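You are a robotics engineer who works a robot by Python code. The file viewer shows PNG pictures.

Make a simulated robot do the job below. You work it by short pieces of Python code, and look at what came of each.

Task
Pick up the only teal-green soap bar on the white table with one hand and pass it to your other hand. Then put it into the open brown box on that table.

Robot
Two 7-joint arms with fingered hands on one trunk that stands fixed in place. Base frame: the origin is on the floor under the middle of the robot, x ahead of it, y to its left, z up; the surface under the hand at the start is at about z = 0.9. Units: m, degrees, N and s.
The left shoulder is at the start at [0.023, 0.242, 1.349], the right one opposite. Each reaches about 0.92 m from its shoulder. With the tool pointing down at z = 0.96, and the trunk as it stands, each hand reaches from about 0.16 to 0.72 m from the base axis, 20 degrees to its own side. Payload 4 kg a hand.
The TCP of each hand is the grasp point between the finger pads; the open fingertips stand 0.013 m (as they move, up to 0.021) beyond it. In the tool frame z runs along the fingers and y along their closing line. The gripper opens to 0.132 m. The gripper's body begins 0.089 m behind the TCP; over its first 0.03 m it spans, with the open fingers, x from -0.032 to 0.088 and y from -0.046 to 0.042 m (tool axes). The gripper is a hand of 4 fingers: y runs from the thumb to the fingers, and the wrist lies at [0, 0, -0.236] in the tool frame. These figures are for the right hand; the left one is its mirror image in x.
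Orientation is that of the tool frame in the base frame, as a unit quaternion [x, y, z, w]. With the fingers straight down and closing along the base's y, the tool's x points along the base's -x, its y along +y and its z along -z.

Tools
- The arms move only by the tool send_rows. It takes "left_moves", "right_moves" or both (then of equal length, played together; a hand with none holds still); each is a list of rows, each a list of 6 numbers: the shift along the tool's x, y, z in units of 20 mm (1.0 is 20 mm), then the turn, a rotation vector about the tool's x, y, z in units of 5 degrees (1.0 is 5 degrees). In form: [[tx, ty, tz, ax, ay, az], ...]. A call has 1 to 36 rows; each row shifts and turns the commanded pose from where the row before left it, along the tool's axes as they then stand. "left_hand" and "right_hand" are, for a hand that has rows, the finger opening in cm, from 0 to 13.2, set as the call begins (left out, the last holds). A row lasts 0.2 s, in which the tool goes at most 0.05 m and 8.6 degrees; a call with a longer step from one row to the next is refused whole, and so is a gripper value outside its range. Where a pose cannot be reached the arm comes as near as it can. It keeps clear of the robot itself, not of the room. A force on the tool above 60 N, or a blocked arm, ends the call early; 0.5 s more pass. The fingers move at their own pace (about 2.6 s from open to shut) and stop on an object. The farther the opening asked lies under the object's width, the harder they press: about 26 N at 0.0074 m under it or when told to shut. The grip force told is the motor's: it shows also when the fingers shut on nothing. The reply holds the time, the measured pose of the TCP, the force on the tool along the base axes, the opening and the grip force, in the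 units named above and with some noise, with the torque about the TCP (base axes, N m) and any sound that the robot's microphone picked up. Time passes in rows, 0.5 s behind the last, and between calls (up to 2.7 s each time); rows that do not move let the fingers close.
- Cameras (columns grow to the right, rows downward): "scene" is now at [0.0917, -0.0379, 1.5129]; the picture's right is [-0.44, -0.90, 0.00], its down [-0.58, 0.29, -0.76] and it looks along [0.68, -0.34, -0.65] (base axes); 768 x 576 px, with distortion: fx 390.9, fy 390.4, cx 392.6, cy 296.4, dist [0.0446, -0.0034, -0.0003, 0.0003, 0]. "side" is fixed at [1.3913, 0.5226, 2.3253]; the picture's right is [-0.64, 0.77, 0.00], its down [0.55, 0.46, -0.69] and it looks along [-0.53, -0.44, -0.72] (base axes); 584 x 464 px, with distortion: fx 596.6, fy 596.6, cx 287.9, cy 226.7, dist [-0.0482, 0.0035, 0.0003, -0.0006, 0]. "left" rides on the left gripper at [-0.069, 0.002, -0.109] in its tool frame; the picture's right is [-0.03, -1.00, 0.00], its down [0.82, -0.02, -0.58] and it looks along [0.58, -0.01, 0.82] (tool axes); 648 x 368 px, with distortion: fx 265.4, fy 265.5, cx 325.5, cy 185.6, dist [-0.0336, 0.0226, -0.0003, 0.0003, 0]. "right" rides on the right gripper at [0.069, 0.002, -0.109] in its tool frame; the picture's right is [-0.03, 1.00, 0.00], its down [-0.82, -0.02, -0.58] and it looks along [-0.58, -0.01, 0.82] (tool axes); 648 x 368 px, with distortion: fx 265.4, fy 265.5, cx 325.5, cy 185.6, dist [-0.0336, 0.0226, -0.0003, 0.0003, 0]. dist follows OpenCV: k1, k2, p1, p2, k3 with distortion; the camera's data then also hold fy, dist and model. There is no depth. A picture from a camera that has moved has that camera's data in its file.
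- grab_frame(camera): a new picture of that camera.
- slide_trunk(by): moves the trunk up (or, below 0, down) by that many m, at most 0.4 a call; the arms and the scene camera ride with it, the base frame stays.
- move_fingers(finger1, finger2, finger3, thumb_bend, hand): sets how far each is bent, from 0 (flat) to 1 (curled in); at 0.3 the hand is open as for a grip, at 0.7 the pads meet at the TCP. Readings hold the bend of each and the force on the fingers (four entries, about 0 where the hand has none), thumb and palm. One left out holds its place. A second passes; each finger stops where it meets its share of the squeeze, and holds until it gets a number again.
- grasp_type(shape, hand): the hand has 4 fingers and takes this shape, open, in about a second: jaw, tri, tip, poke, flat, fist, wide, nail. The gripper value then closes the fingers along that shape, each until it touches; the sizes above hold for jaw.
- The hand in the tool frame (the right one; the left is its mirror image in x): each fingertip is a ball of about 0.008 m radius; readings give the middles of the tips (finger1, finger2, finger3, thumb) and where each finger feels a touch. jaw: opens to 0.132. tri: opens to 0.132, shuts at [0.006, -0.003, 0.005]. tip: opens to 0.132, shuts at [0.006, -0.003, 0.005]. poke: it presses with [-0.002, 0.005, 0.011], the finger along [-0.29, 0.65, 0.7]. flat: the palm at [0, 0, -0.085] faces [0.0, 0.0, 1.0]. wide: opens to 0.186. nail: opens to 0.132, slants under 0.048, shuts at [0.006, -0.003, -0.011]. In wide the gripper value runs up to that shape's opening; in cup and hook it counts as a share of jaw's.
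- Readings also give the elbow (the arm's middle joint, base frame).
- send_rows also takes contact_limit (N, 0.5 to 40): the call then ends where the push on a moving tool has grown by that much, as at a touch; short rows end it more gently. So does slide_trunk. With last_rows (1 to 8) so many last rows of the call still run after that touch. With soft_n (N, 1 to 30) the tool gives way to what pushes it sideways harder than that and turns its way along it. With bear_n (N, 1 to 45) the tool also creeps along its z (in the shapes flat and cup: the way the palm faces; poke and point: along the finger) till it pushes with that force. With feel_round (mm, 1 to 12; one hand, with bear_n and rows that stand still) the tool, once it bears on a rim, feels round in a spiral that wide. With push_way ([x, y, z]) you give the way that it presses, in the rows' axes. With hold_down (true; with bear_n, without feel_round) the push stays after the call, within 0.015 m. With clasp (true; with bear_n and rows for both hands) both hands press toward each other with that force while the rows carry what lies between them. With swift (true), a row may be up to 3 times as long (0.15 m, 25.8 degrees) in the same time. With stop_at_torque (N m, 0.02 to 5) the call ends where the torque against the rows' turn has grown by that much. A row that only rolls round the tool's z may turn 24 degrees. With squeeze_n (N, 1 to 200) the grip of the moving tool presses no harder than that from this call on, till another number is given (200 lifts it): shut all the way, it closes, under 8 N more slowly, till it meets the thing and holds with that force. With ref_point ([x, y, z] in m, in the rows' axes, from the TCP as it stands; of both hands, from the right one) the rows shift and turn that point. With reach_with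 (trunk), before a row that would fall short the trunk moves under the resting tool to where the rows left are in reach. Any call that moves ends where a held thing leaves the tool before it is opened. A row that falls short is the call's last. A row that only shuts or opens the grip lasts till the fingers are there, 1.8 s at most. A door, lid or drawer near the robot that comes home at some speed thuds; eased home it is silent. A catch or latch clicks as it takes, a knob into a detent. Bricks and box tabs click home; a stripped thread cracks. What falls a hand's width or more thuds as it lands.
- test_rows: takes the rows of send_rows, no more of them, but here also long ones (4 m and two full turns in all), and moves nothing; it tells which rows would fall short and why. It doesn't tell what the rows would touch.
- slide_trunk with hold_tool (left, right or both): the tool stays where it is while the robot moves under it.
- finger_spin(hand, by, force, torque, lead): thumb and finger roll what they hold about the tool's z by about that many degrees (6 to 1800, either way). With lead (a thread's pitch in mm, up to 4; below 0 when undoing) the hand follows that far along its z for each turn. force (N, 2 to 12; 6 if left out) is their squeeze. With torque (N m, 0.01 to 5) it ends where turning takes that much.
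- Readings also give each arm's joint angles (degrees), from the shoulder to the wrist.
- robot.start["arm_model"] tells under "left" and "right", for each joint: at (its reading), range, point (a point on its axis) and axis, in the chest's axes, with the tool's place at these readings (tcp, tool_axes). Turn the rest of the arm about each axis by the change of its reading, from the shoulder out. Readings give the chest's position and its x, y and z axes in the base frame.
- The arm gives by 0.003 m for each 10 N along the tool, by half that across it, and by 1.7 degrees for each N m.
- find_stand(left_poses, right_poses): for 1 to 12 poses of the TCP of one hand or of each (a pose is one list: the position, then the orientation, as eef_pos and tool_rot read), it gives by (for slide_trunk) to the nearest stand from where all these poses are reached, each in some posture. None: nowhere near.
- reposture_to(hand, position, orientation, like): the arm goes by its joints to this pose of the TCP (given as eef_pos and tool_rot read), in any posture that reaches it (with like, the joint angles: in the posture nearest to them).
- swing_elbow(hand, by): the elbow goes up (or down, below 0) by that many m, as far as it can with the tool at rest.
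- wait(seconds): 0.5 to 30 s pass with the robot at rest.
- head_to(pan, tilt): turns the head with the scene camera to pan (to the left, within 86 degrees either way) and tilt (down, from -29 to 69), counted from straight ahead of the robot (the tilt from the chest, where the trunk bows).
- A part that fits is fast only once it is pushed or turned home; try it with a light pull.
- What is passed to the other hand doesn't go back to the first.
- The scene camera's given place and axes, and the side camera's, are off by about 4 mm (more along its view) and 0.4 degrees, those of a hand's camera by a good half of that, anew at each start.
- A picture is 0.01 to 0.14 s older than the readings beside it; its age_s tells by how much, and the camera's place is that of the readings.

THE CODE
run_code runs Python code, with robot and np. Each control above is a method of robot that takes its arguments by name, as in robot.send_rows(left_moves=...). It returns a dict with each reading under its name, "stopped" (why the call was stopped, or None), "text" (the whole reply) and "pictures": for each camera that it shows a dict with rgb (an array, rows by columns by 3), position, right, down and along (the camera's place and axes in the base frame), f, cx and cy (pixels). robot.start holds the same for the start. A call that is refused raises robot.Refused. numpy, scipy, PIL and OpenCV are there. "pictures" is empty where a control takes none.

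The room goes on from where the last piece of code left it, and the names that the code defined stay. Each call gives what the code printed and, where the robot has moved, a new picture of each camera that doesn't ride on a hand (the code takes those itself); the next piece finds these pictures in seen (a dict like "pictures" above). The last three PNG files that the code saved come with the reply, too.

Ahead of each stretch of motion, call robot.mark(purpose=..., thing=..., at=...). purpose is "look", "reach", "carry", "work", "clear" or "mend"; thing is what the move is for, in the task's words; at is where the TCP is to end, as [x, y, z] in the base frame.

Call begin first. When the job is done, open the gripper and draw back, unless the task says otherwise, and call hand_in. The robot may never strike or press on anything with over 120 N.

Request:
begin()

```text
The code runs in /workdir/runs/start0.
time_s: 0.0
left_eef_pos: [0.4704, -0.0323, 1.3115]
left_tool_rot: [0.0, 1.0, 0.0, -0.001]
left_contact_force: [0.8, -0.1, 0.1]
left_moment: [0.0, 0.04, 0.02]
left_width: 0.1322
left_grip_force: 0.1
left_shape: jaw
left_bend: [0.3, 0.3, 0.3, 0.3]
left_finger forces: [0.1, 0.0, 0.1, 0.0, 0.0, 0.0]
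left_fingertips: [[-0.0182, 0.0739, 0.0054], [0.0177, 0.074, 0.0049], [0.0174, -0.0746, 0.0049], [-0.018, -0.0734, 0.005]]
left_joint angles: [116.1, 8.8, -91.8, 79.8, -65.5, 96.4, -18.0]
left_elbow: [0.3431, 0.2653, 1.4985]
right_eef_pos: [0.4129, -0.447, 1.2686]
right_tool_rot: [0.0, 1.0, 0.0, 0.0]
right_contact_force: [-0.2, 0.0, 0.2]
right_moment: [0.0, -0.03, 0.0]
right_width: 0.1319
right_grip_force: 0.1
right_shape: jaw
right_bend: [0.3, 0.3, 0.3, 0.3]
right_finger forces: [0.1, 0.1, 0.1, 0.0, 0.0, 0.0]
right_fingertips: [[0.0171, 0.0749, 0.005], [-0.0175, 0.0742, 0.0048], [-0.0192, -0.0744, 0.005], [0.0176, -0.0746, 0.0052]]
right_joint angles: [-10.3, 130.5, 6.6, 104.0, -52.2, 75.3, 105.4]
right_elbow: [0.0962, -0.5082, 1.5709]
trunk travel left (down, up): [-0.575, 0.18]
chest position: [0.0044, -0.0001, 1.3487]
chest axes: [[0.9999, 0.0, -0.0108], [0.0, 1.0, 0.0001], [0.0108, -0.0001, 0.9999]]
head pan, tilt: [-26.2, 40.4]
at 0 s; pictures: scene, side
```

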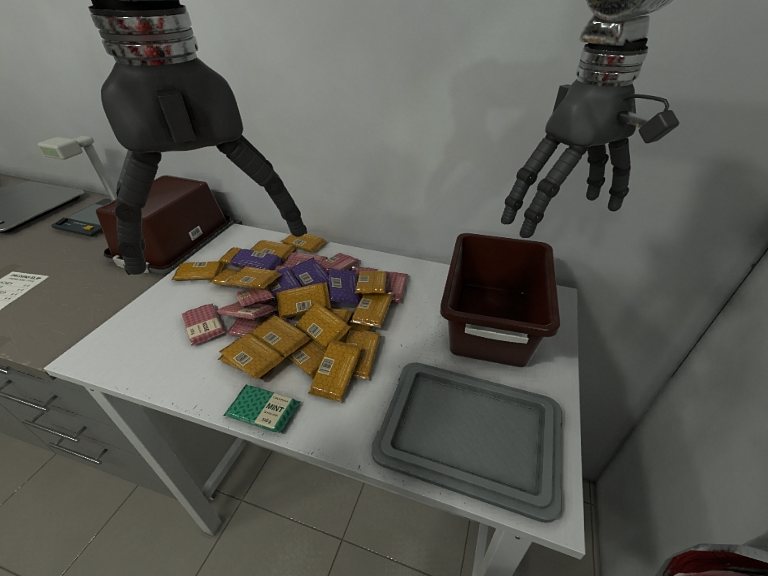

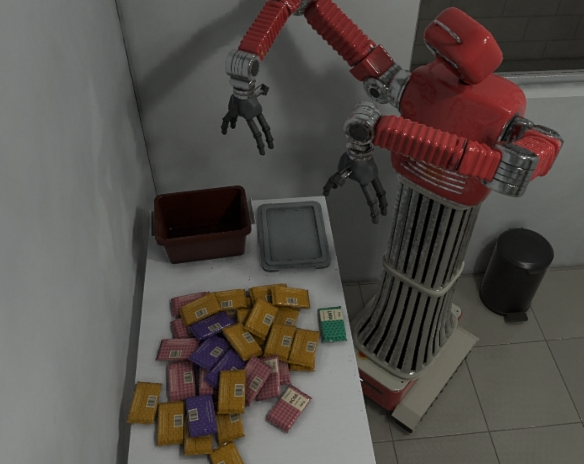

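```python
import numpy as np, cv2
from PIL import Image
s=robot.start
print(s.keys())
for k,v in s['pictures'].items():
    print(k,{a:(b if a!='rgb' else b.shape) for a,b in v.items()})
print(s['arm_model'])
def save(img,name,crop=None,sc=1):
    im=Image.fromarray(img)
    if crop: im=im.crop(crop)
    if sc!=1: im=im.resize((int(im.width*sc),int(im.height*sc)),Image.LANCZOS)
    im.save(name)
save(s['pictures']['scene']['rgb'],'a.png',(200,340,340,460),7)
save(s['pictures']['side']['rgb'],'b.png',(290,280,380,370),10)
r=robot.grab_frame(camera='left'); print(r['text'])
save(r['pictures']['left']['rgb'],'c.png',None,2)
L0=r['pictures']['left']
```

```text
dict_keys(['stopped', 'text', 'time_s', 'left_eef_pos', 'left_tool_rot', 'left_contact_force', 'left_moment', 'left_width', 'left_grip_force', 'left_shape', 'left_bend', 'left_finger forces', 'left_fingertips', 'left_joint angles', 'left_elbow', 'right_eef_pos', 'right_tool_rot', 'right_contact_force', 'right_moment', 'right_width', 'right_grip_force', 'right_shape', 'right_bend', 'right_finger forces', 'right_fingertips', 'right_joint angles', 'right_elbow', 'trunk travel left (down, up)', 'chest position', 'chest axes', 'head pan, tilt', 'pictures', 'arm_model'])
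scene {'position': array([ 0.0917, -0.0379,  1.5129]), 'right': array([-4.412e-01, -8.974e-01,  3.000e-04]), 'down': array([-0.5818,  0.2858, -0.7615]), 'along': array([ 0.6833, -0.3361, -0.6482]), 'f': 390.9, 'cx': 392.6, 'cy': 296.4, 'fy': 390.4, 'dist': array([ 0.0446, -0.0034, -0.0003,  0.0003,  0.    ]), 'model': 'radial', 'age_s': 0.032, 'rgb': (576, 768, 3)}
right {'position': array([ 0.3454, -0.4433,  1.3777]), 'right': array([0.0257, 0.9997, 0.0012]), 'down': array([ 0.8162, -0.0217,  0.5773]), 'along': array([ 0.5772, -0.0139, -0.8166]), 'f': 265.4, 'cx': 325.5, 'cy': 185.6, 'fy': 265.5, 'dist': array([-0.0336,  0.0226, -0.0003,  0.0003,  0.    ]), 'model': 'radial', 'age_s': 0.041, 'rgb': (368, 648, 3)}
left {'position': array([ 0.5394, -0.0316,  1.4205]), 'right': array([ 2.530e-02, -9.997e-01,  3.000e-04]), 'down': array([-0.8157, -0.0204,  0.5782]), 'along': array([-0.578 , -0.015 , -0.8159]), 'f': 265.4, 'cx': 325.5, 'cy': 185.6, 'fy': 265.5, 'dist': array([-0.0336,  0.0226, -0.0003,  0.0003,  0.    ]), 'model': 'radial', 'age_s': 0.047, 'rgb': (368, 648, 3)}
side {'position': array([1.3913, 0.5226, 2.3253]), 'right': array([-0.6426,  0.7662,  0.    ]), 'down': array([ 0.5529,  0.4636, -0.6924]), 'along': array([-0.5305, -0.4449, -0.7216]), 'f': 596.6, 'cx': 287.9, 'cy': 226.7, 'fy': 596.6, 'dist': array([-0.0482,  0.0035,  0.0003, -0.0006,  0.    ]), 'model': 'radial', 'age_s': 0.095, 'rgb': (464, 584, 3)}
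{'left': {'at': [116.07, 8.79, -91.83, 79.75, -65.49, 96.44, -18.03], 'range': [[-66.0, 170.0], [-23.0, 147.0], [-147.0, 147.0], [2.0, 144.0], [-164.0, 164.0], [-115.0, 115.0], [-172.0, 172.0]], 'point': [[0.019, 0.1705, 0.0015], [0.019, 0.2425, 0.0015], [0.1131, 0.2587, 0.0476], [0.3374, 0.266, 0.1565], [0.3956, 0.1774, 0.1815], [0.4636, -0.0323, 0.2071], [0.4642, -0.0323, 0.1521]], 'axis': [[0.0, -1.0, 0.0001], [-0.4401, 0.0, 0.898], [-0.8874, -0.1528, -0.4349], [0.4355, 0.0314, -0.8996], [-0.3066, 0.9448, -0.1154], [0.9508, 0.3098, 0.01], [-0.0105, 0.0001, 0.9999]], 'slides': [False, False, False, False, False, False, False], 'tcp': [0.4661, -0.0323, -0.0292], 'tool_axes': [[-0.9999, -0.0003, -0.0105], [-0.0003, 1.0, -0.0001], [0.0105, -0.0001, -0.9999]]}, 'right': {'at': [-10.35, 130.46, 6.57, 104.02, -52.18, 75.26, 105.39], 'range': [[-66.0, 170.0], [-23.0, 147.0], [-147.0, 147.0], [2.0, 144.0], [-164.0, 164.0], [-115.0, 115.0], [-172.0, 172.0]], 'point': [[0.019, -0.1703, 0.0015], [0.019, -0.2423, 0.0015], [0.0313, -0.323, 0.0692], [0.0906, -0.509, 0.2245], [0.1992, -0.5045, 0.2174], [0.4068, -0.4476, 0.1632], [0.4074, -0.4476, 0.1082]], 'axis': [[0.0, -1.0, 0.0001], [-0.9839, 0.0, 0.1789], [0.1161, -0.7608, 0.6385], [0.0226, 0.6447, 0.7641], [0.9353, 0.2564, -0.244], [-0.2651, 0.9642, -0.0032], [0.0111, -0.0002, -0.9999]], 'slides': [False, False, False, False, False, False, False], 'tcp': [0.4094, -0.4476, -0.0731], 'tool_axes': [[-0.9999, 0.0002, -0.0111], [0.0002, 1.0, -0.0002], [0.0111, -0.0002, -0.9999]]}}
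taken
at 0 s; pictures: a.png, b.png, c.png
```

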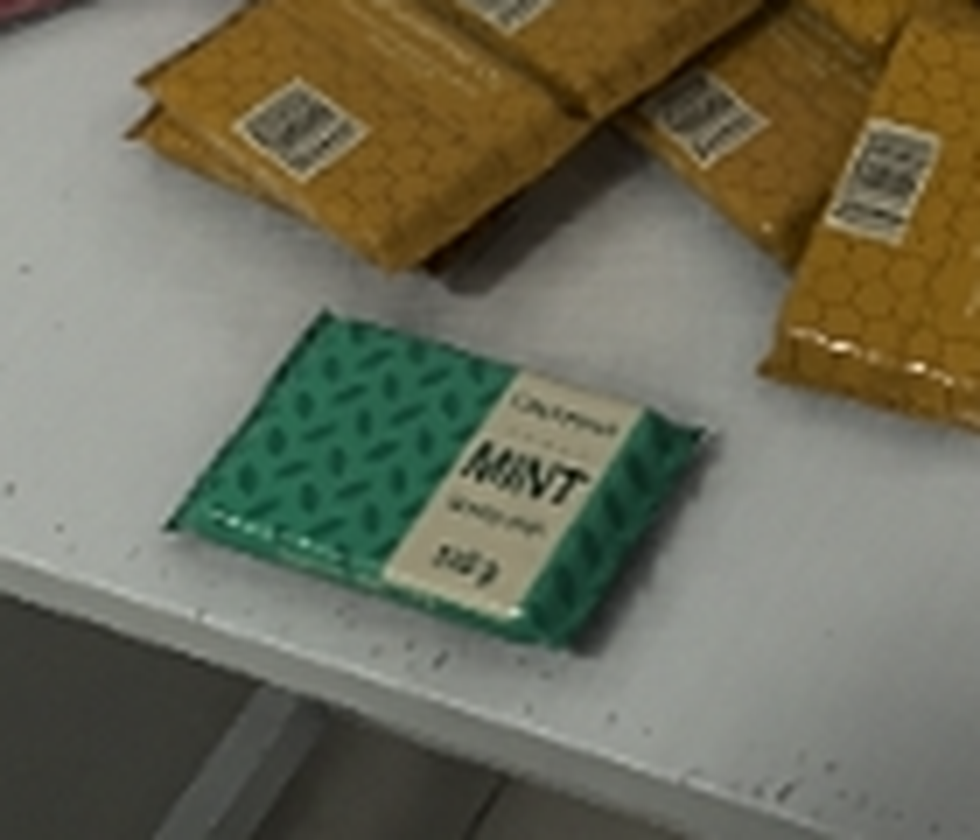

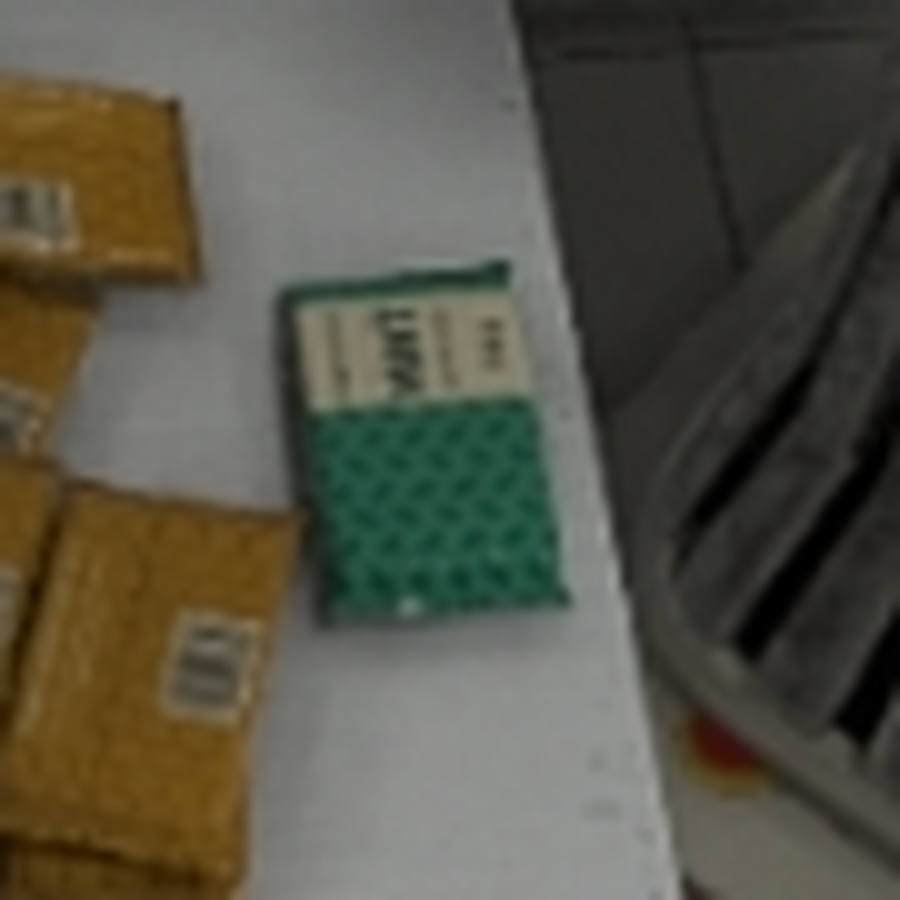

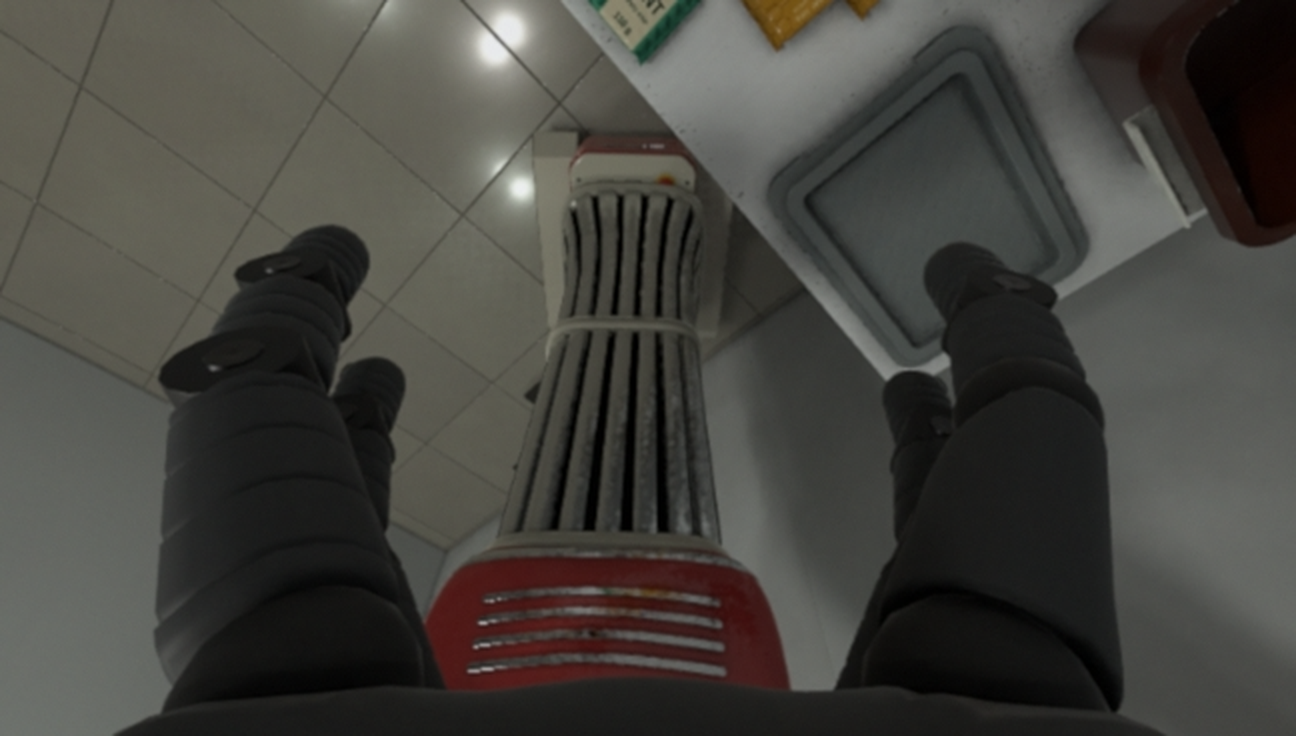

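```python
from scipy.spatial.transform import Rotation as R
def ray(c,u,v):
    K=np.array([[c['f'],0,c['cx']],[0,c.get('fy',c['f']),c['cy']],[0,0,1]])
    p=cv2.undistortPoints(np.array([[[u,v]]],float),K,np.array(c['dist'],float))[0,0]
    d=p[0]*c['right']+p[1]*c['down']+c['along']
    return np.array(c['position']),d/np.linalg.norm(d)
def onz(c,u,v,z):
    o,d=ray(c,u,v); return o+d*(z-o[2])/d[2]
def tri(obs):
    A=np.zeros((3,3));b=np.zeros(3);rs=[]
    for c,u,v in obs:
        o,d=ray(c,u,v);M=np.eye(3)-np.outer(d,d);A+=M;b+=M@o;rs.append((o,M))
    p=np.linalg.solve(A,b)
    return p,[round(np.linalg.norm(M@(p-o)),4) for o,M in rs]
def proj(c,P):
    P=np.atleast_2d(P)-c['position']
    X=np.stack([P@c['right'],P@c['down'],P@c['along']],1)
    K=np.array([[c['f'],0,c['cx']],[0,c.get('fy',c['f']),c['cy']],[0,0,1]])
    return cv2.projectPoints(X,np.zeros(3),np.zeros(3),K,np.array(c['dist'],float))[0][:,0]
np.set_printoptions(precision=4,suppress=True)
SC=s['pictures']['scene'];SD=s['pictures']['side'];R0=s['pictures']['right']
a=lambda x,y:(SC,200+x/7-.5,340+y/7-.5)
b=lambda x,y:(SD,290+x/10-.5,280+y/10-.5)
c=lambda x,y:(L0,x/2-.5,y/2-.5)
print('near-left',tri([a(168,527),b(572,603)]))
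print('far-left',tri([a(326,311),b(325,612)]))
print('far-right',tri([a(706,430),b(282,290)]))
print('near-right',tri([a(565,648),b(508,262),c(643,62)]))
print('label nr',tri([a(521,617),b(510,291),c(635,50)]))
print('label nl',tri([a(384,578),b(530,400)]))
print('label fl',tri([a(520,372),b(312,412)]))
print('label fr',tri([a(646,407),b(298,303)]))
save(SC['rgb'],'a.png',(420,200,600,380),5)
save(SD['rgb'],'b.png',(130,170,350,290),5)
save(R0['rgb'],'c.png',None,2)
```

```text
near-left (array([0.5765, 0.0545, 0.9038]), [np.float64(0.0003), np.float64(0.0003)])
far-left (array([0.6246, 0.0059, 0.9069]), [np.float64(0.0018), np.float64(0.0018)])
far-right (array([ 0.544 , -0.0737,  0.904 ]), [np.float64(0.0006), np.float64(0.0006)])
near-right (array([ 0.4962, -0.0263,  0.9085]), [np.float64(0.0007), np.float64(0.0016), np.float64(0.001)])
label nr (array([ 0.5058, -0.0189,  0.9122]), [np.float64(0.0006), np.float64(0.0013), np.float64(0.001)])
label nl (array([0.5328, 0.008 , 0.9109]), [np.float64(0.0011), np.float64(0.0011)])
label fl (array([ 0.5771, -0.036 ,  0.9126]), [np.float64(0.0018), np.float64(0.0018)])
label fr (array([ 0.5506, -0.0621,  0.9141]), [np.float64(0.0015), np.float64(0.0015)])
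at 0 s; pictures: a.png, b.png, c.png
```

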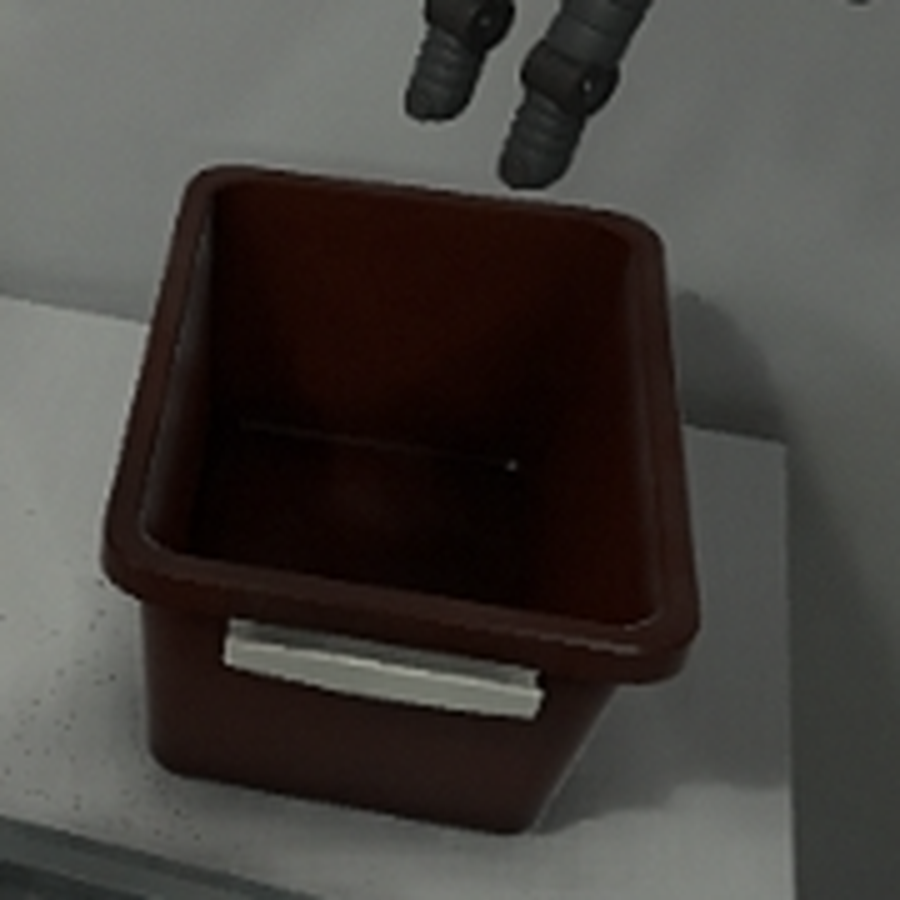

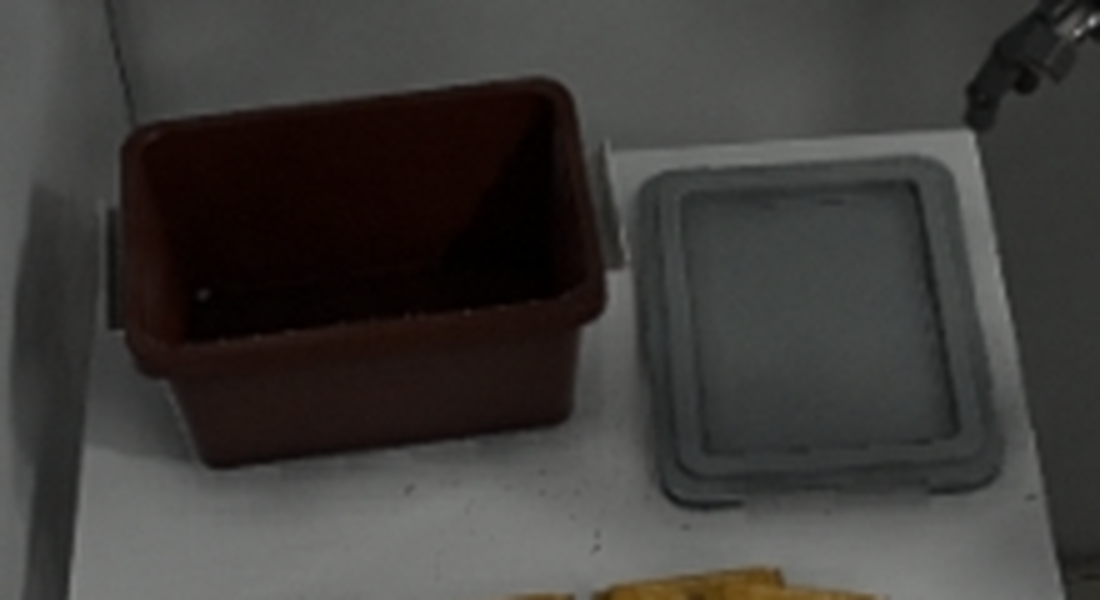

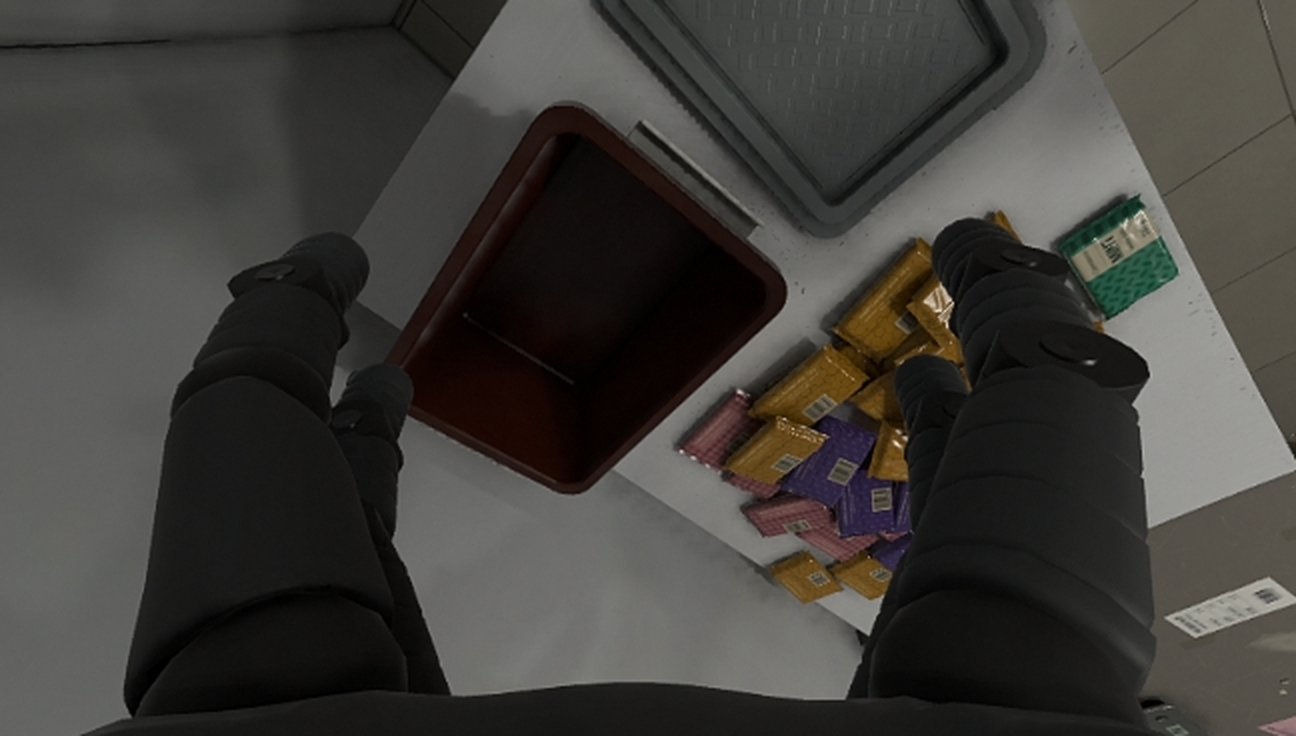

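```python
a=lambda x,y:(SC,420+x/5-.5,200+y/5-.5)
b=lambda x,y:(SD,130+x/5-.5,170+y/5-.5)
c=lambda x,y:(R0,x/2-.5,y/2-.5)
d=lambda x,y:(L0,x/2-.5,y/2-.5)
print('inner near-left',tri([a(148,535),b(562,290),c(768,292)]))
print('inner near-right',tri([a(655,620),b(548,97),c(562,135)]))
print('inner far-left',tri([a(218,190),b(168,342),c(572,480)]))
print('inner far-right',tri([a(628,232),b(145,148)]))
print('floor far-right',tri([a(513,465),b(203,294),c(467,317)]))
print('table near-right corner',tri([(SC,585,553),b(975,130)]))
print('table far-right corner',tri([a(786,443),c(330,283)]))
print('table near-left',tri([(SC,44,369),c(1294,470)]))
print('base nl',tri([a(165,768),b(565,420)]))
# top-view orthophotos
def ortho(cam,z,x0,x1,y0,y1,res=0.0005):
    xs=np.arange(x1,x0,-res);ys=np.arange(y1,y0,-res)
    X,Y=np.meshgrid(xs,ys,indexing='ij')
    P=np.stack([X.ravel(),Y.ravel(),np.full(X.size,z)],1)
    uv=proj(cam,P).reshape(X.shape+(2,)).astype(np.float32)
    im=cv2.remap(cam['rgb'],uv[...,0],uv[...,1],cv2.INTER_CUBIC).copy()
    for x in np.arange(np.ceil(x0/0.05)*0.05,x1,0.05):
        r=int((x1-x)/res);cv2.line(im,(0,r),(im.shape[1],r),(255,255,0),1);cv2.putText(im,'%.2f'%x,(0,r-2),0,0.4,(255,0,0))
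    for y in np.arange(np.ceil(y0/0.05)*0.05,y1,0.05):
        r=int((y1-y)/res);cv2.line(im,(r,0),(r,im.shape[0]),(255,255,0),1);cv2.putText(im,'%.2f'%y,(r+2,12),0,0.4,(255,0,0))
    return im
save(ortho(SC,0.905,0.42,0.76,-0.2,0.14,0.0004),'a.png')
save(ortho(SD,0.905,0.42,0.76,-0.2,0.14,0.0004),'b.png')
save(ortho(R0,0.905,0.42,0.76,-0.2,0.14,0.0004),'c.png')
```

```text
inner near-left (array([ 0.5275, -0.3697,  1.0316]), [np.float64(0.0013), np.float64(0.0095), np.float64(0.0086)])
inner near-right (array([ 0.4119, -0.5009,  1.0324]), [np.float64(0.0008), np.float64(0.0012), np.float64(0.0015)])
inner far-left (array([ 0.7133, -0.5265,  1.0319]), [np.float64(0.0022), np.float64(0.0012), np.float64(0.0018)])
inner far-right (array([ 0.6074, -0.6693,  1.0288]), [np.float64(0.0013), np.float64(0.0013)])
floor far-right (array([ 0.6049, -0.6385,  0.9088]), [np.float64(0.0015), np.float64(0.0033), np.float64(0.002)])
table near-right corner (array([ 0.1456, -0.3543,  0.8993]), [np.float64(0.0012), np.float64(0.0012)])
table far-right corner (array([ 0.56  , -0.7622,  0.9104]), [np.float64(0.0016), np.float64(0.0016)])
table near-left (array([0.8463, 0.347 , 0.9022]), [np.float64(0.0056), np.float64(0.0056)])
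base nl (array([ 0.5246, -0.3911,  0.8962]), [np.float64(0.0018), np.float64(0.0018)])
at 0 s; pictures: a.png, b.png, c.png
```

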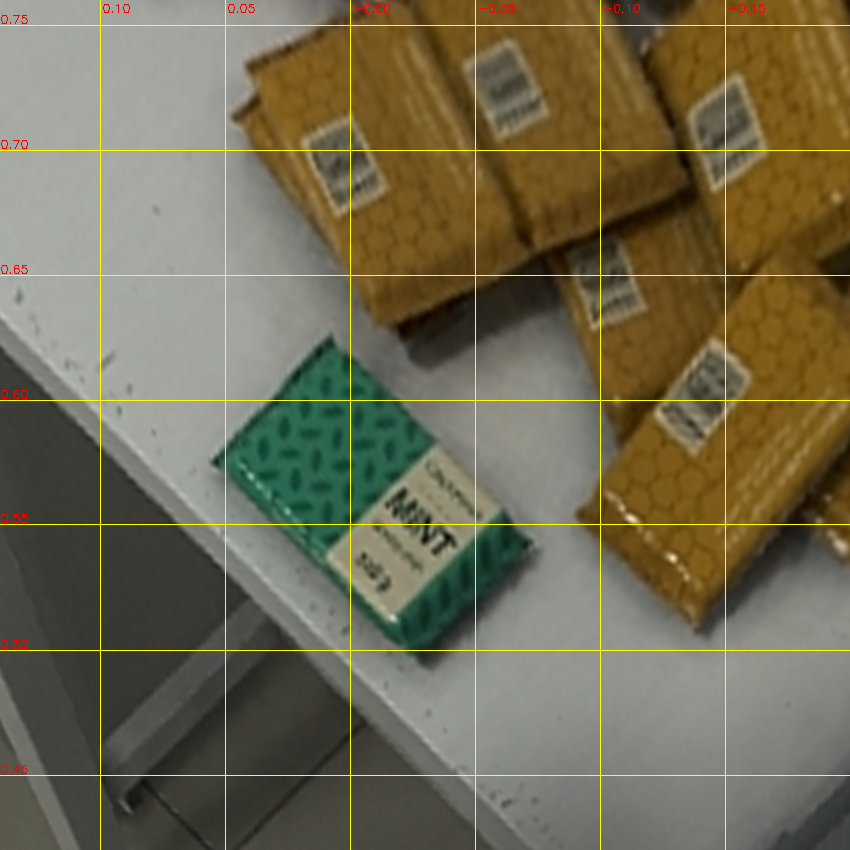

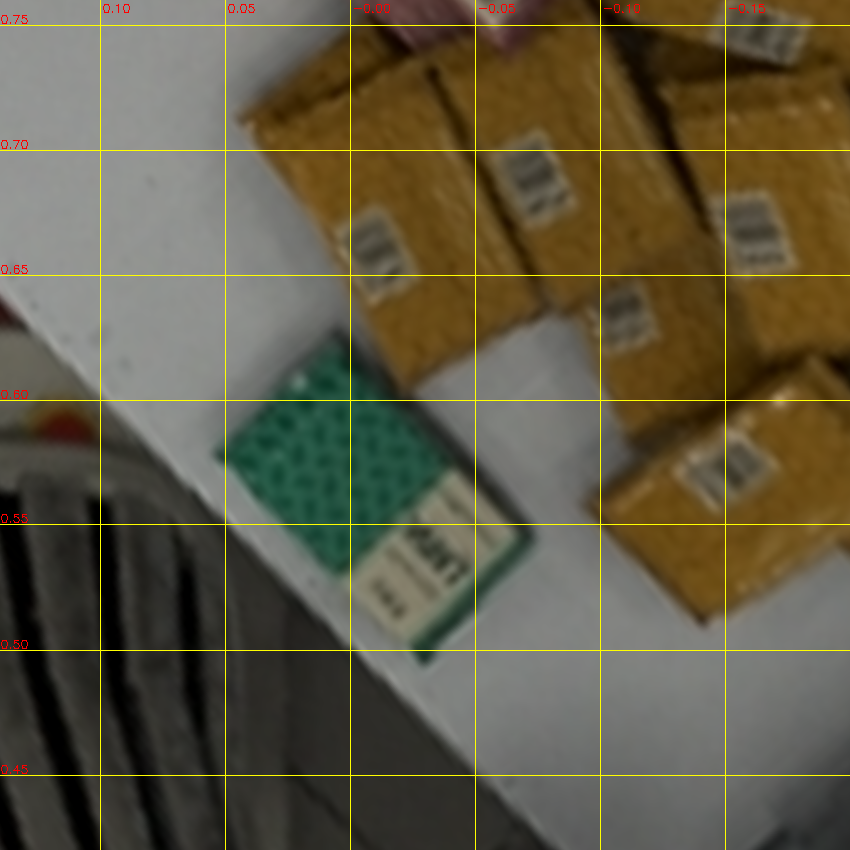

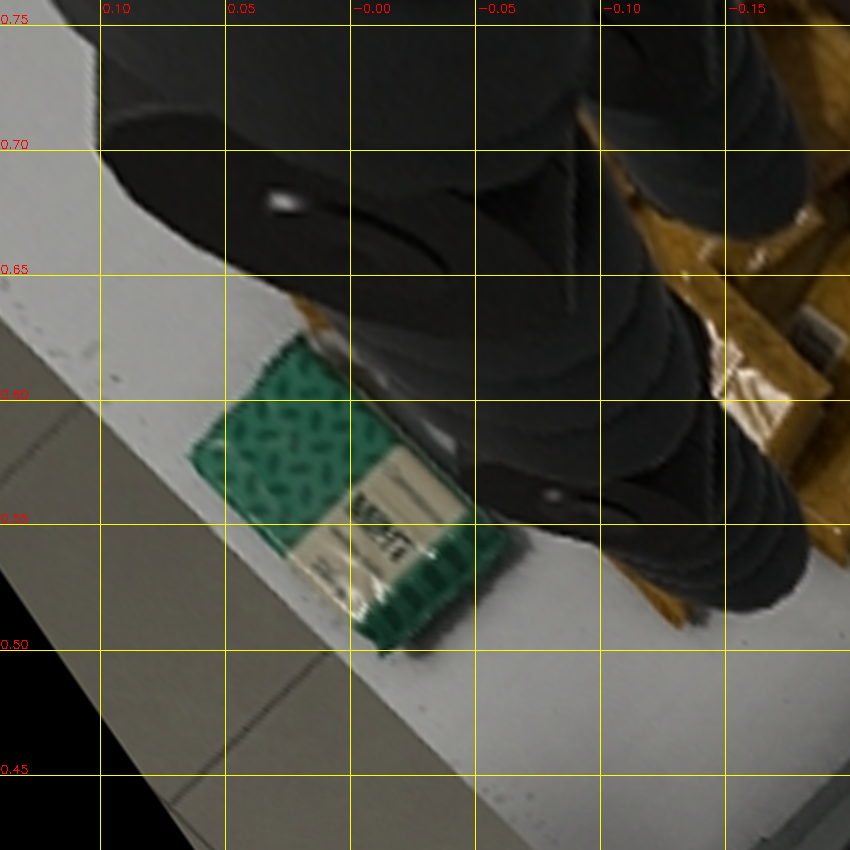

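```python
print('wall corner floor',onz(SC,597,482,0), 'tri',tri([(SC,768,222),(SD,135,100)]))
def Rz(d): return R.from_euler('z',d,degrees=True)
def Rx(d): return R.from_euler('x',d,degrees=True)
def Ry(d): return R.from_euler('y',d,degrees=True)
DOWN=R.from_quat([0,1,0,0])
cmd={h:(np.array(s[h+'_eef_pos']),R.from_quat(s[h+'_tool_rot'])) for h in('left','right')}
def to_rows(start,poses):
    p,r=start;rows=[]
    for q,o in poses:
        rows.append([float(x) for x in np.r_[r.inv().apply(q-p)/0.02,np.degrees((r.inv()*o).as_rotvec())/5]])
        p,r=q,o
    return rows
def ease(n,acc=0.25):
    t=(np.arange(n)+.5)/n; v=np.minimum(1,np.minimum(t,1-t)/acc+0.15); c=np.cumsum(v); return c/c[-1]
def bez(P,t):
    P=[np.array(p,float) for p in P]
    while len(P)>1: P=[(1-t)*a+t*b for a,b in zip(P,P[1:])]
    return P[0]
def path(start,ctrl,rot,n,t0=0,t1=1):
    p,r=start;P=[p]+list(ctrl)
    tt=np.linspace(0,1,400);X=np.array([bez(P,t) for t in tt]);L=np.r_[0,np.cumsum(np.linalg.norm(np.diff(X,axis=0),axis=1))];L=L/max(L[-1],1e-9)
    rv=(rot*r.inv()).as_rotvec();out=[]
    for e in ease(n):
        k=np.clip((e-t0)/(t1-t0),0,1)
        out.append((bez(P,np.interp(e,L,tt)),R.from_rotvec(rv*k)*r))
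    return out
def mx(rows):
    a=np.array(rows);return np.linalg.norm(a[:,:3],axis=1).max()*0.02,np.linalg.norm(a[:,3:],axis=1).max()*5
SO=np.array([0.560,-0.010,0.905])
RG=Rz(-45)*DOWN
RLH=Rx(-90)*Rz(-90)*DOWN
RRH=Rx(90)*DOWN
RB=Rz(-40.5)*DOWN
H=np.array([0.47,-0.10,1.17])
print(RLH.as_matrix(),RRH.as_matrix())
pl=path(cmd['left'],[[0.56,-0.01,1.15],[0.56,-0.01,0.99]],RG,10)
pl+=path(pl[-1],[[0.56,-0.01,0.915]],RG,3)
pl+=path(pl[-1],[[0.56,-0.01,1.12],H],RLH,22,0.12,1)
rows=to_rows(cmd['left'],pl);print(mx(rows))
print(robot.test_rows(left_moves=rows)['text'])
pr=path(cmd['right'],[H+[0,-0.1,0]],RRH,15)
pr+=path(pr[-1],[H],RRH,2)
pr+=path(pr[-1],[H+[0,-0.15,0],[0.555,-0.508,1.2],[0.555,-0.508,1.08]],RB,15)
pr+=path(pr[-1],[[0.555,-0.508,0.92]],RB,4)
rows=to_rows(cmd['right'],pr);print(mx(rows))
print(robot.test_rows(right_moves=rows)['text'])
```

```text
wall corner floor [ 0.3727 -1.0374  0.    ] tri (array([ 0.3909, -1.0129,  1.1204]), [np.float64(0.0137), np.float64(0.0137)])
[[-0.  1.  0.]
 [ 0.  0. -1.]
 [-1. -0. -0.]] [[-1.  0.  0.]
 [ 0.  0.  1.]
 [ 0.  1. -0.]]
(np.float64(0.04125818580952623), np.float64(6.197799629606401))
every row is in reach
left fingertips at the last pose, as now bent (base frame): [[0.543, -0.105, 1.19], [0.543, -0.105, 1.154], [0.395, -0.105, 1.154], [0.395, -0.105, 1.19]]
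(np.float64(0.05000000000000002), np.float64(7.876454310122307))
right hand would fall short: row 35, 36 (row 35: joint 1, 2 at its end (1 is at the shoulder); short by 0.044 m and 0.0 degrees; another posture of the arm reaches the last pose; with reach_with the robot looks for a place from which the rows are in reach)
right fingertips at the last pose, as now bent (base frame): [[0.589, -0.441, 0.916], [0.616, -0.464, 0.916], [0.52, -0.576, 0.916], [0.492, -0.553, 0.916]]
at 0 s; pictures: scene, side
```

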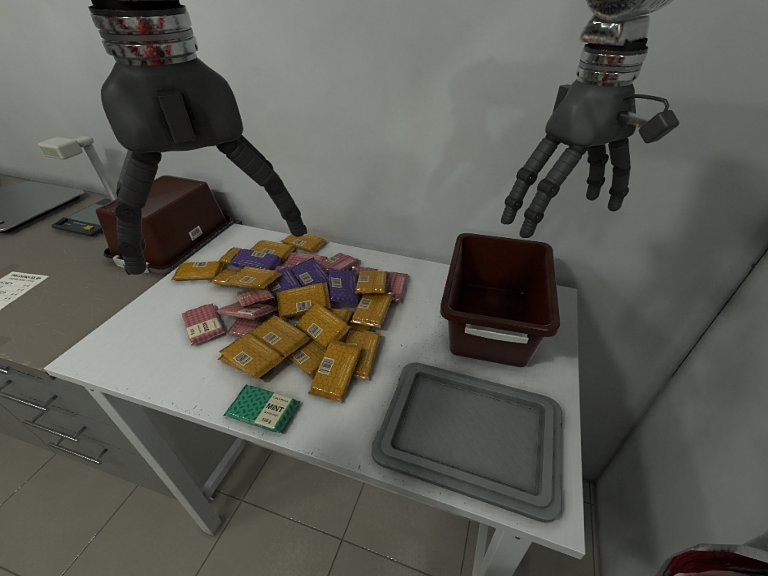

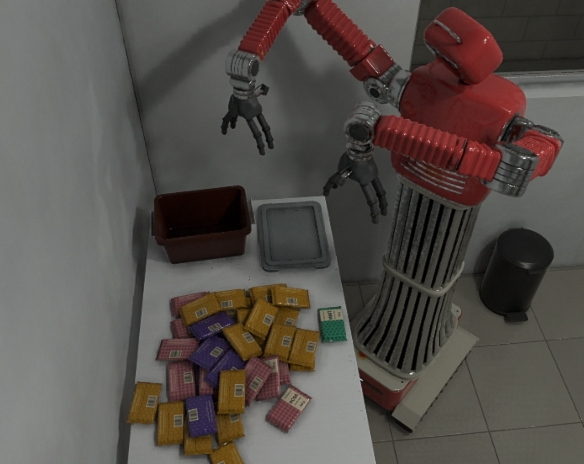

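```python
for dz in (0.06,0.10,0.14):
    up=np.array([0,0,dz])
    pr=path(cmd['right'],[H+up+[0,-0.1,0]],RRH,14)
    pr+=path(pr[-1],[H+up],RRH,2)
    pr+=path(pr[-1],[H+up+[0,-0.15,0],up+[0.56,-0.512,1.2],up+[0.56,-0.512,1.08]],RB,14)
    pr+=path(pr[-1],[up+[0.56,-0.512,0.91]],RB,6)
    rows=to_rows(cmd['right'],pr);print(dz,mx(rows))
    print(robot.test_rows(right_moves=rows)['text'].split('\n')[0])
    pl=path(cmd['left'],[up+[0.56,-0.01,1.15],up+[0.56,-0.01,0.99]],RG,10)
    pl+=path(pl[-1],[up+[0.56,-0.01,0.915]],RG,3)
    pl+=path(pl[-1],[up+[0.56,-0.01,1.12],H+up],RLH,20,0.12,1)
    pl+=path(pl[-1],[H+up+[0,0.15,0]],RLH,3)
    print(robot.test_rows(left_moves=to_rows(cmd['left'],pl))['text'].split('\n')[0])
# own FK
AM=s['arm_model'];CP=np.array(s['chest position']);CA=np.array(s['chest axes']).T
def fk(h,q,dz=0):
    m=AM[h];Rm=np.eye(3);t=np.zeros(3);pts=[]
    for i in range(7):
        p=np.array(m['point'][i]);ax=np.array(m['axis'][i]);ax=ax/np.linalg.norm(ax)
        pts.append(Rm@p+t)
        Ri=R.from_rotvec(ax*np.radians(q[i]-m['at'][i])).as_matrix()
        t=t+Rm@(p-Ri@p);Rm=Rm@Ri
    W=lambda p:CP+[0,0,dz]+CA@p
    return W(Rm@np.array(m['tcp'])+t),R.from_matrix(CA@Rm@np.array(m['tool_axes']).T),[W(p) for p in pts]
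from scipy.optimize import least_squares
def ik(h,q0,p,r,dz=0):
    rg=np.array(AM[h]['range'])
    def f(q):
        a,b,_=fk(h,q,dz);return np.r_[(a-p)*1000,(b*r.inv()).as_rotvec()*300,(q-q0)*0.02]
    x=least_squares(f,np.clip(q0,rg[:,0]+1.01,rg[:,1]-1.01),bounds=(rg[:,0]+1,rg[:,1]-1)).x
    return x,np.linalg.norm(f(x)[:6])
for h,pp in(('left',pl),('right',pr)):
    q=np.array(AM[h]['at'])
    for i,(p,r) in enumerate(pp):
        q,e=ik(h,q,p,r)
        if i%3==0 or i==35: print(h,i,q.round(0),round(e,1),fk(h,q,-dz)[2][3].round(2))
```

```text
0.06 (np.float64(0.05000000000000002), np.float64(8.445363836880826))
right hand would fall short: row 35, 36 (row 35: joint 1, 2 at its end (1 is at the shoulder); short by 0.015 m and 0.0 degrees; another posture of the arm reaches the last pose; with reach_with the robot looks for a place from which the rows are in reach)
every row is in reach
0.1 (np.float64(0.05000000000000002), np.float64(8.445363836880826))
every row is in reach
every row is in reach
0.14 (np.float64(0.05000000000000002), np.float64(8.445363836880826))
every row is in reach
every row is in reach
left 0 [115.   9. -92.  78. -66.  96. -21.] 0.0 [0.35 0.27 1.36]
left 3 [109.   8. -94.  70. -72.  95. -44.] 0.0 [0.36 0.26 1.32]
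left 6 [102.   8. -97.  69. -77.  89. -63.] 0.0 [0.37 0.26 1.28]
left 9 [ 98.   8. -99.  70. -81.  85. -74.] 0.0 [0.38 0.26 1.25]
left 12 [  92.    7. -102.   69.  -85.   79.  -74.] 0.0 [0.38 0.26 1.21]
left 15 [  94.    7. -101.   70.  -83.   81.  -74.] 0.0 [0.38 0.26 1.22]
left 18 [ 95.  18. -95.  83. -84.  73. -76.] 0.0 [0.37 0.32 1.24]
left 21 [ 92.  29. -87.  94. -83.  61. -84.] 0.0 [0.35 0.39 1.22]
left 24 [ 86.  35. -79. 101. -78.  49. -96.] 0.0 [0.33 0.42 1.19]
left 27 [  75.   37.  -69.  105.  -70.   38. -113.] 0.0 [0.32 0.43 1.14]
left 30 [  63.   32.  -58.  106.  -62.   35. -132.] 0.0 [0.31 0.41 1.08]
left 33 [  56.   35.  -51.  108.  -55.   39. -141.] 0.0 [0.28 0.43 1.05]
left 35 [  49.   46.  -40.  108.  -45.   50. -149.] 0.0 [0.23 0.48 1.05]
right 0 [-11. 130.   7. 104. -51.  75. 105.] 0.0 [ 0.1  -0.51  1.43]
right 3 [-15. 123.  14.  99. -38.  76. 101.] 0.0 [ 0.11 -0.53  1.39]
right 6 [-25. 117.  22.  97. -21.  73.  96.] 0.0 [ 0.12 -0.55  1.35]
right 9 [-40. 114.  32.  98.  -1.  67.  84.] 0.0 [ 0.15 -0.56  1.31]
right 12 [-56. 115.  41.  99.  19.  64.  69.] 0.0 [ 0.18 -0.55  1.28]
right 15 [-63. 124.  48. 106.  29.  51.  61.] 0.0 [ 0.23 -0.52  1.29]
right 18 [-45. 120.  34. 105.  16.  52.  79.] 0.0 [ 0.18 -0.54  1.33]
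right 21 [-26. 127.  14.  94.   0.  62.  99.] 0.0 [ 0.15 -0.52  1.39]
right 24 [-28. 139.   5.  77.  -9.  72. 106.] 0.0 [ 0.18 -0.47  1.43]
right 27 [-40. 146.   2.  62. -21.  74. 112.] 0.0 [ 0.24 -0.44  1.41]
right 30 [-45. 146.   5.  65. -30.  69. 120.] 0.0 [ 0.25 -0.44  1.39]
right 33 [-54. 144.   6.  67. -30.  57. 121.] 0.0 [ 0.28 -0.45  1.35]
right 35 [-61. 144.   8.  66. -30.  53. 120.] 0.0 [ 0.29 -0.45  1.32]
at 0 s; pictures: scene, side
```

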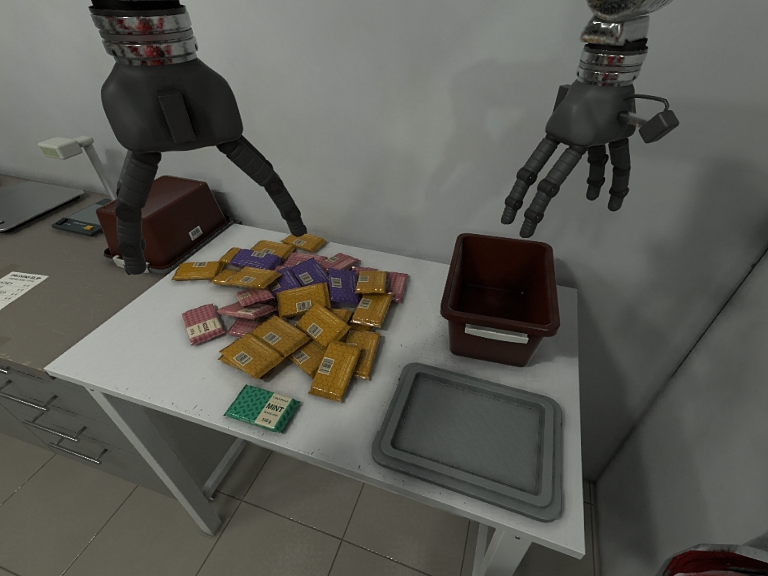

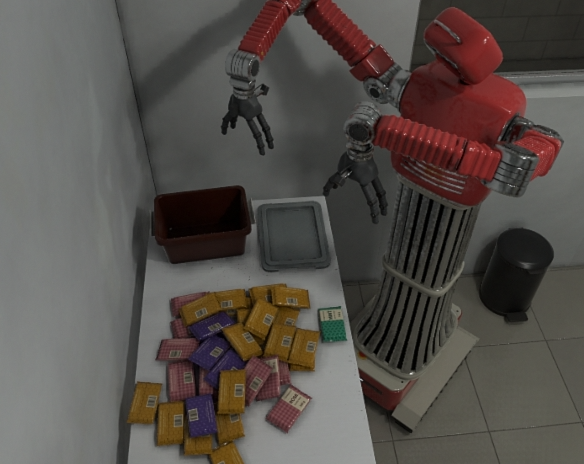

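```python
def show(r,hs=('left','right')):
    print('t',r['time_s'],'stopped',r['stopped'])
    for h in hs:
        print(h,r[h+'_eef_pos'],r[h+'_tool_rot'],'F',r[h+'_contact_force'],'M',r[h+'_moment'],'w',r[h+'_width'],'g',r[h+'_grip_force'],'ff',r[h+'_finger forces'],'q',r[h+'_joint angles'],'el',r[h+'_elbow'])
def sync(r,h): cmd[h]=(np.array(r[h+'_eef_pos']),R.from_quat(r[h+'_tool_rot']))
def go(left=None,right=None,**k):
    a={}
    if left: a['left_moves']=to_rows(cmd['left'],left)
    if right: a['right_moves']=to_rows(cmd['right'],right)
    r=robot.send_rows(**a,**k)
    for h,pp in(('left',left),('right',right)):
        if pp:
            if r['stopped']: sync(r,h)
            else: cmd[h]=pp[-1]
    return r
robot.mark(purpose='reach',thing='teal-green soap bar',at=[0.56,-0.01,0.985])
r=robot.slide_trunk(by=-0.14);print(r['text'])
sync(r,'left');sync(r,'right')
if not r['stopped']:
    pl=path(cmd['left'],[[0.56,-0.01,1.08],[0.56,-0.01,0.985]],RG,8)
    print(mx(to_rows(cmd['left'],pl)))
    r=go(left=pl);show(r)
    L1=robot.grab_frame(camera='left')['pictures']['left']
    save(L1['rgb'],'a.png',None,2)
```

```text
time_s: 2.3
left_eef_pos: [0.4704, -0.0333, 1.1728]
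left_tool_rot: [0.0, 1.0, 0.0, 0.0]
left_contact_force: [-0.4, 0.0, 0.2]
left_moment: [-0.01, -0.02, -0.01]
left_width: 0.1322
left_grip_force: 0.2
left_shape: jaw
left_bend: [0.3, 0.3, 0.3, 0.3]
left_finger forces: [0.1, 0.1, 0.0, 0.1, 0.0, 0.0]
left_fingertips: [[-0.0182, 0.0739, 0.0054], [0.0177, 0.074, 0.0049], [0.0174, -0.0746, 0.0049], [-0.018, -0.0734, 0.005]]
left_joint angles: [111.1, 8.9, -80.6, 82.2, -73.5, 103.9, -13.1]
left_elbow: [0.366, 0.2641, 1.3281]
right_eef_pos: [0.4125, -0.4475, 1.1308]
right_tool_rot: [0.0, 1.0, 0.0, 0.0]
right_contact_force: [1.0, 1.0, 0.3]
right_moment: [0.03, 0.01, -0.01]
right_width: 0.1319
right_grip_force: 0.0
right_shape: jaw
right_bend: [0.3, 0.3, 0.3, 0.3]
right_finger forces: [0.0, 0.0, 0.1, 0.1, 0.0, 0.0]
right_fingertips: [[0.0171, 0.0749, 0.005], [-0.0175, 0.0742, 0.0048], [-0.0192, -0.0744, 0.005], [0.0176, -0.0746, 0.0052]]
right_joint angles: [-4.9, 138.2, -2.3, 106.2, -44.6, 68.6, 99.7]
right_elbow: [0.0995, -0.4785, 1.466]
trunk travel left (down, up): [-0.435, 0.32]
chest position: [0.0151, -0.001, 1.2098]
chest axes: [[0.9985, 0.0, -0.0545], [0.0, 1.0, -0.0001], [0.0545, 0.0001, 0.9985]]
head pan, tilt: [-26.2, 40.4]
(np.float64(0.03256049880876845), np.float64(6.818181818181824))
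t 4.3 stopped None
left [0.5619, -0.0106, 0.9859] [0.384, 0.923, 0.002, -0.003] F [0.0, 0.4, 0.7] M [-0.03, -0.02, 0.0] w 0.1322 g 0.1 ff [0.0, 0.1, 0.0, 0.0, 0.0, 0.0] q [95.4, 9.0, -90.9, 72.5, -87.8, 90.4, -71.7] el [0.3865, 0.2665, 1.2199]
right [0.4128, -0.4479, 1.1286] [0.0, 1.0, 0.0, -0.001] F [0.2, 0.2, -0.2] M [0.0, 0.02, 0.04] w 0.1319 g 0.0 ff [0.0, 0.1, 0.0, 0.1, 0.0, 0.1] q [-4.8, 138.2, -2.2, 106.1, -44.6, 68.7, 99.7] el [0.1007, -0.4787, 1.4651]
at 4 s; pictures: scene, side, a.png
```

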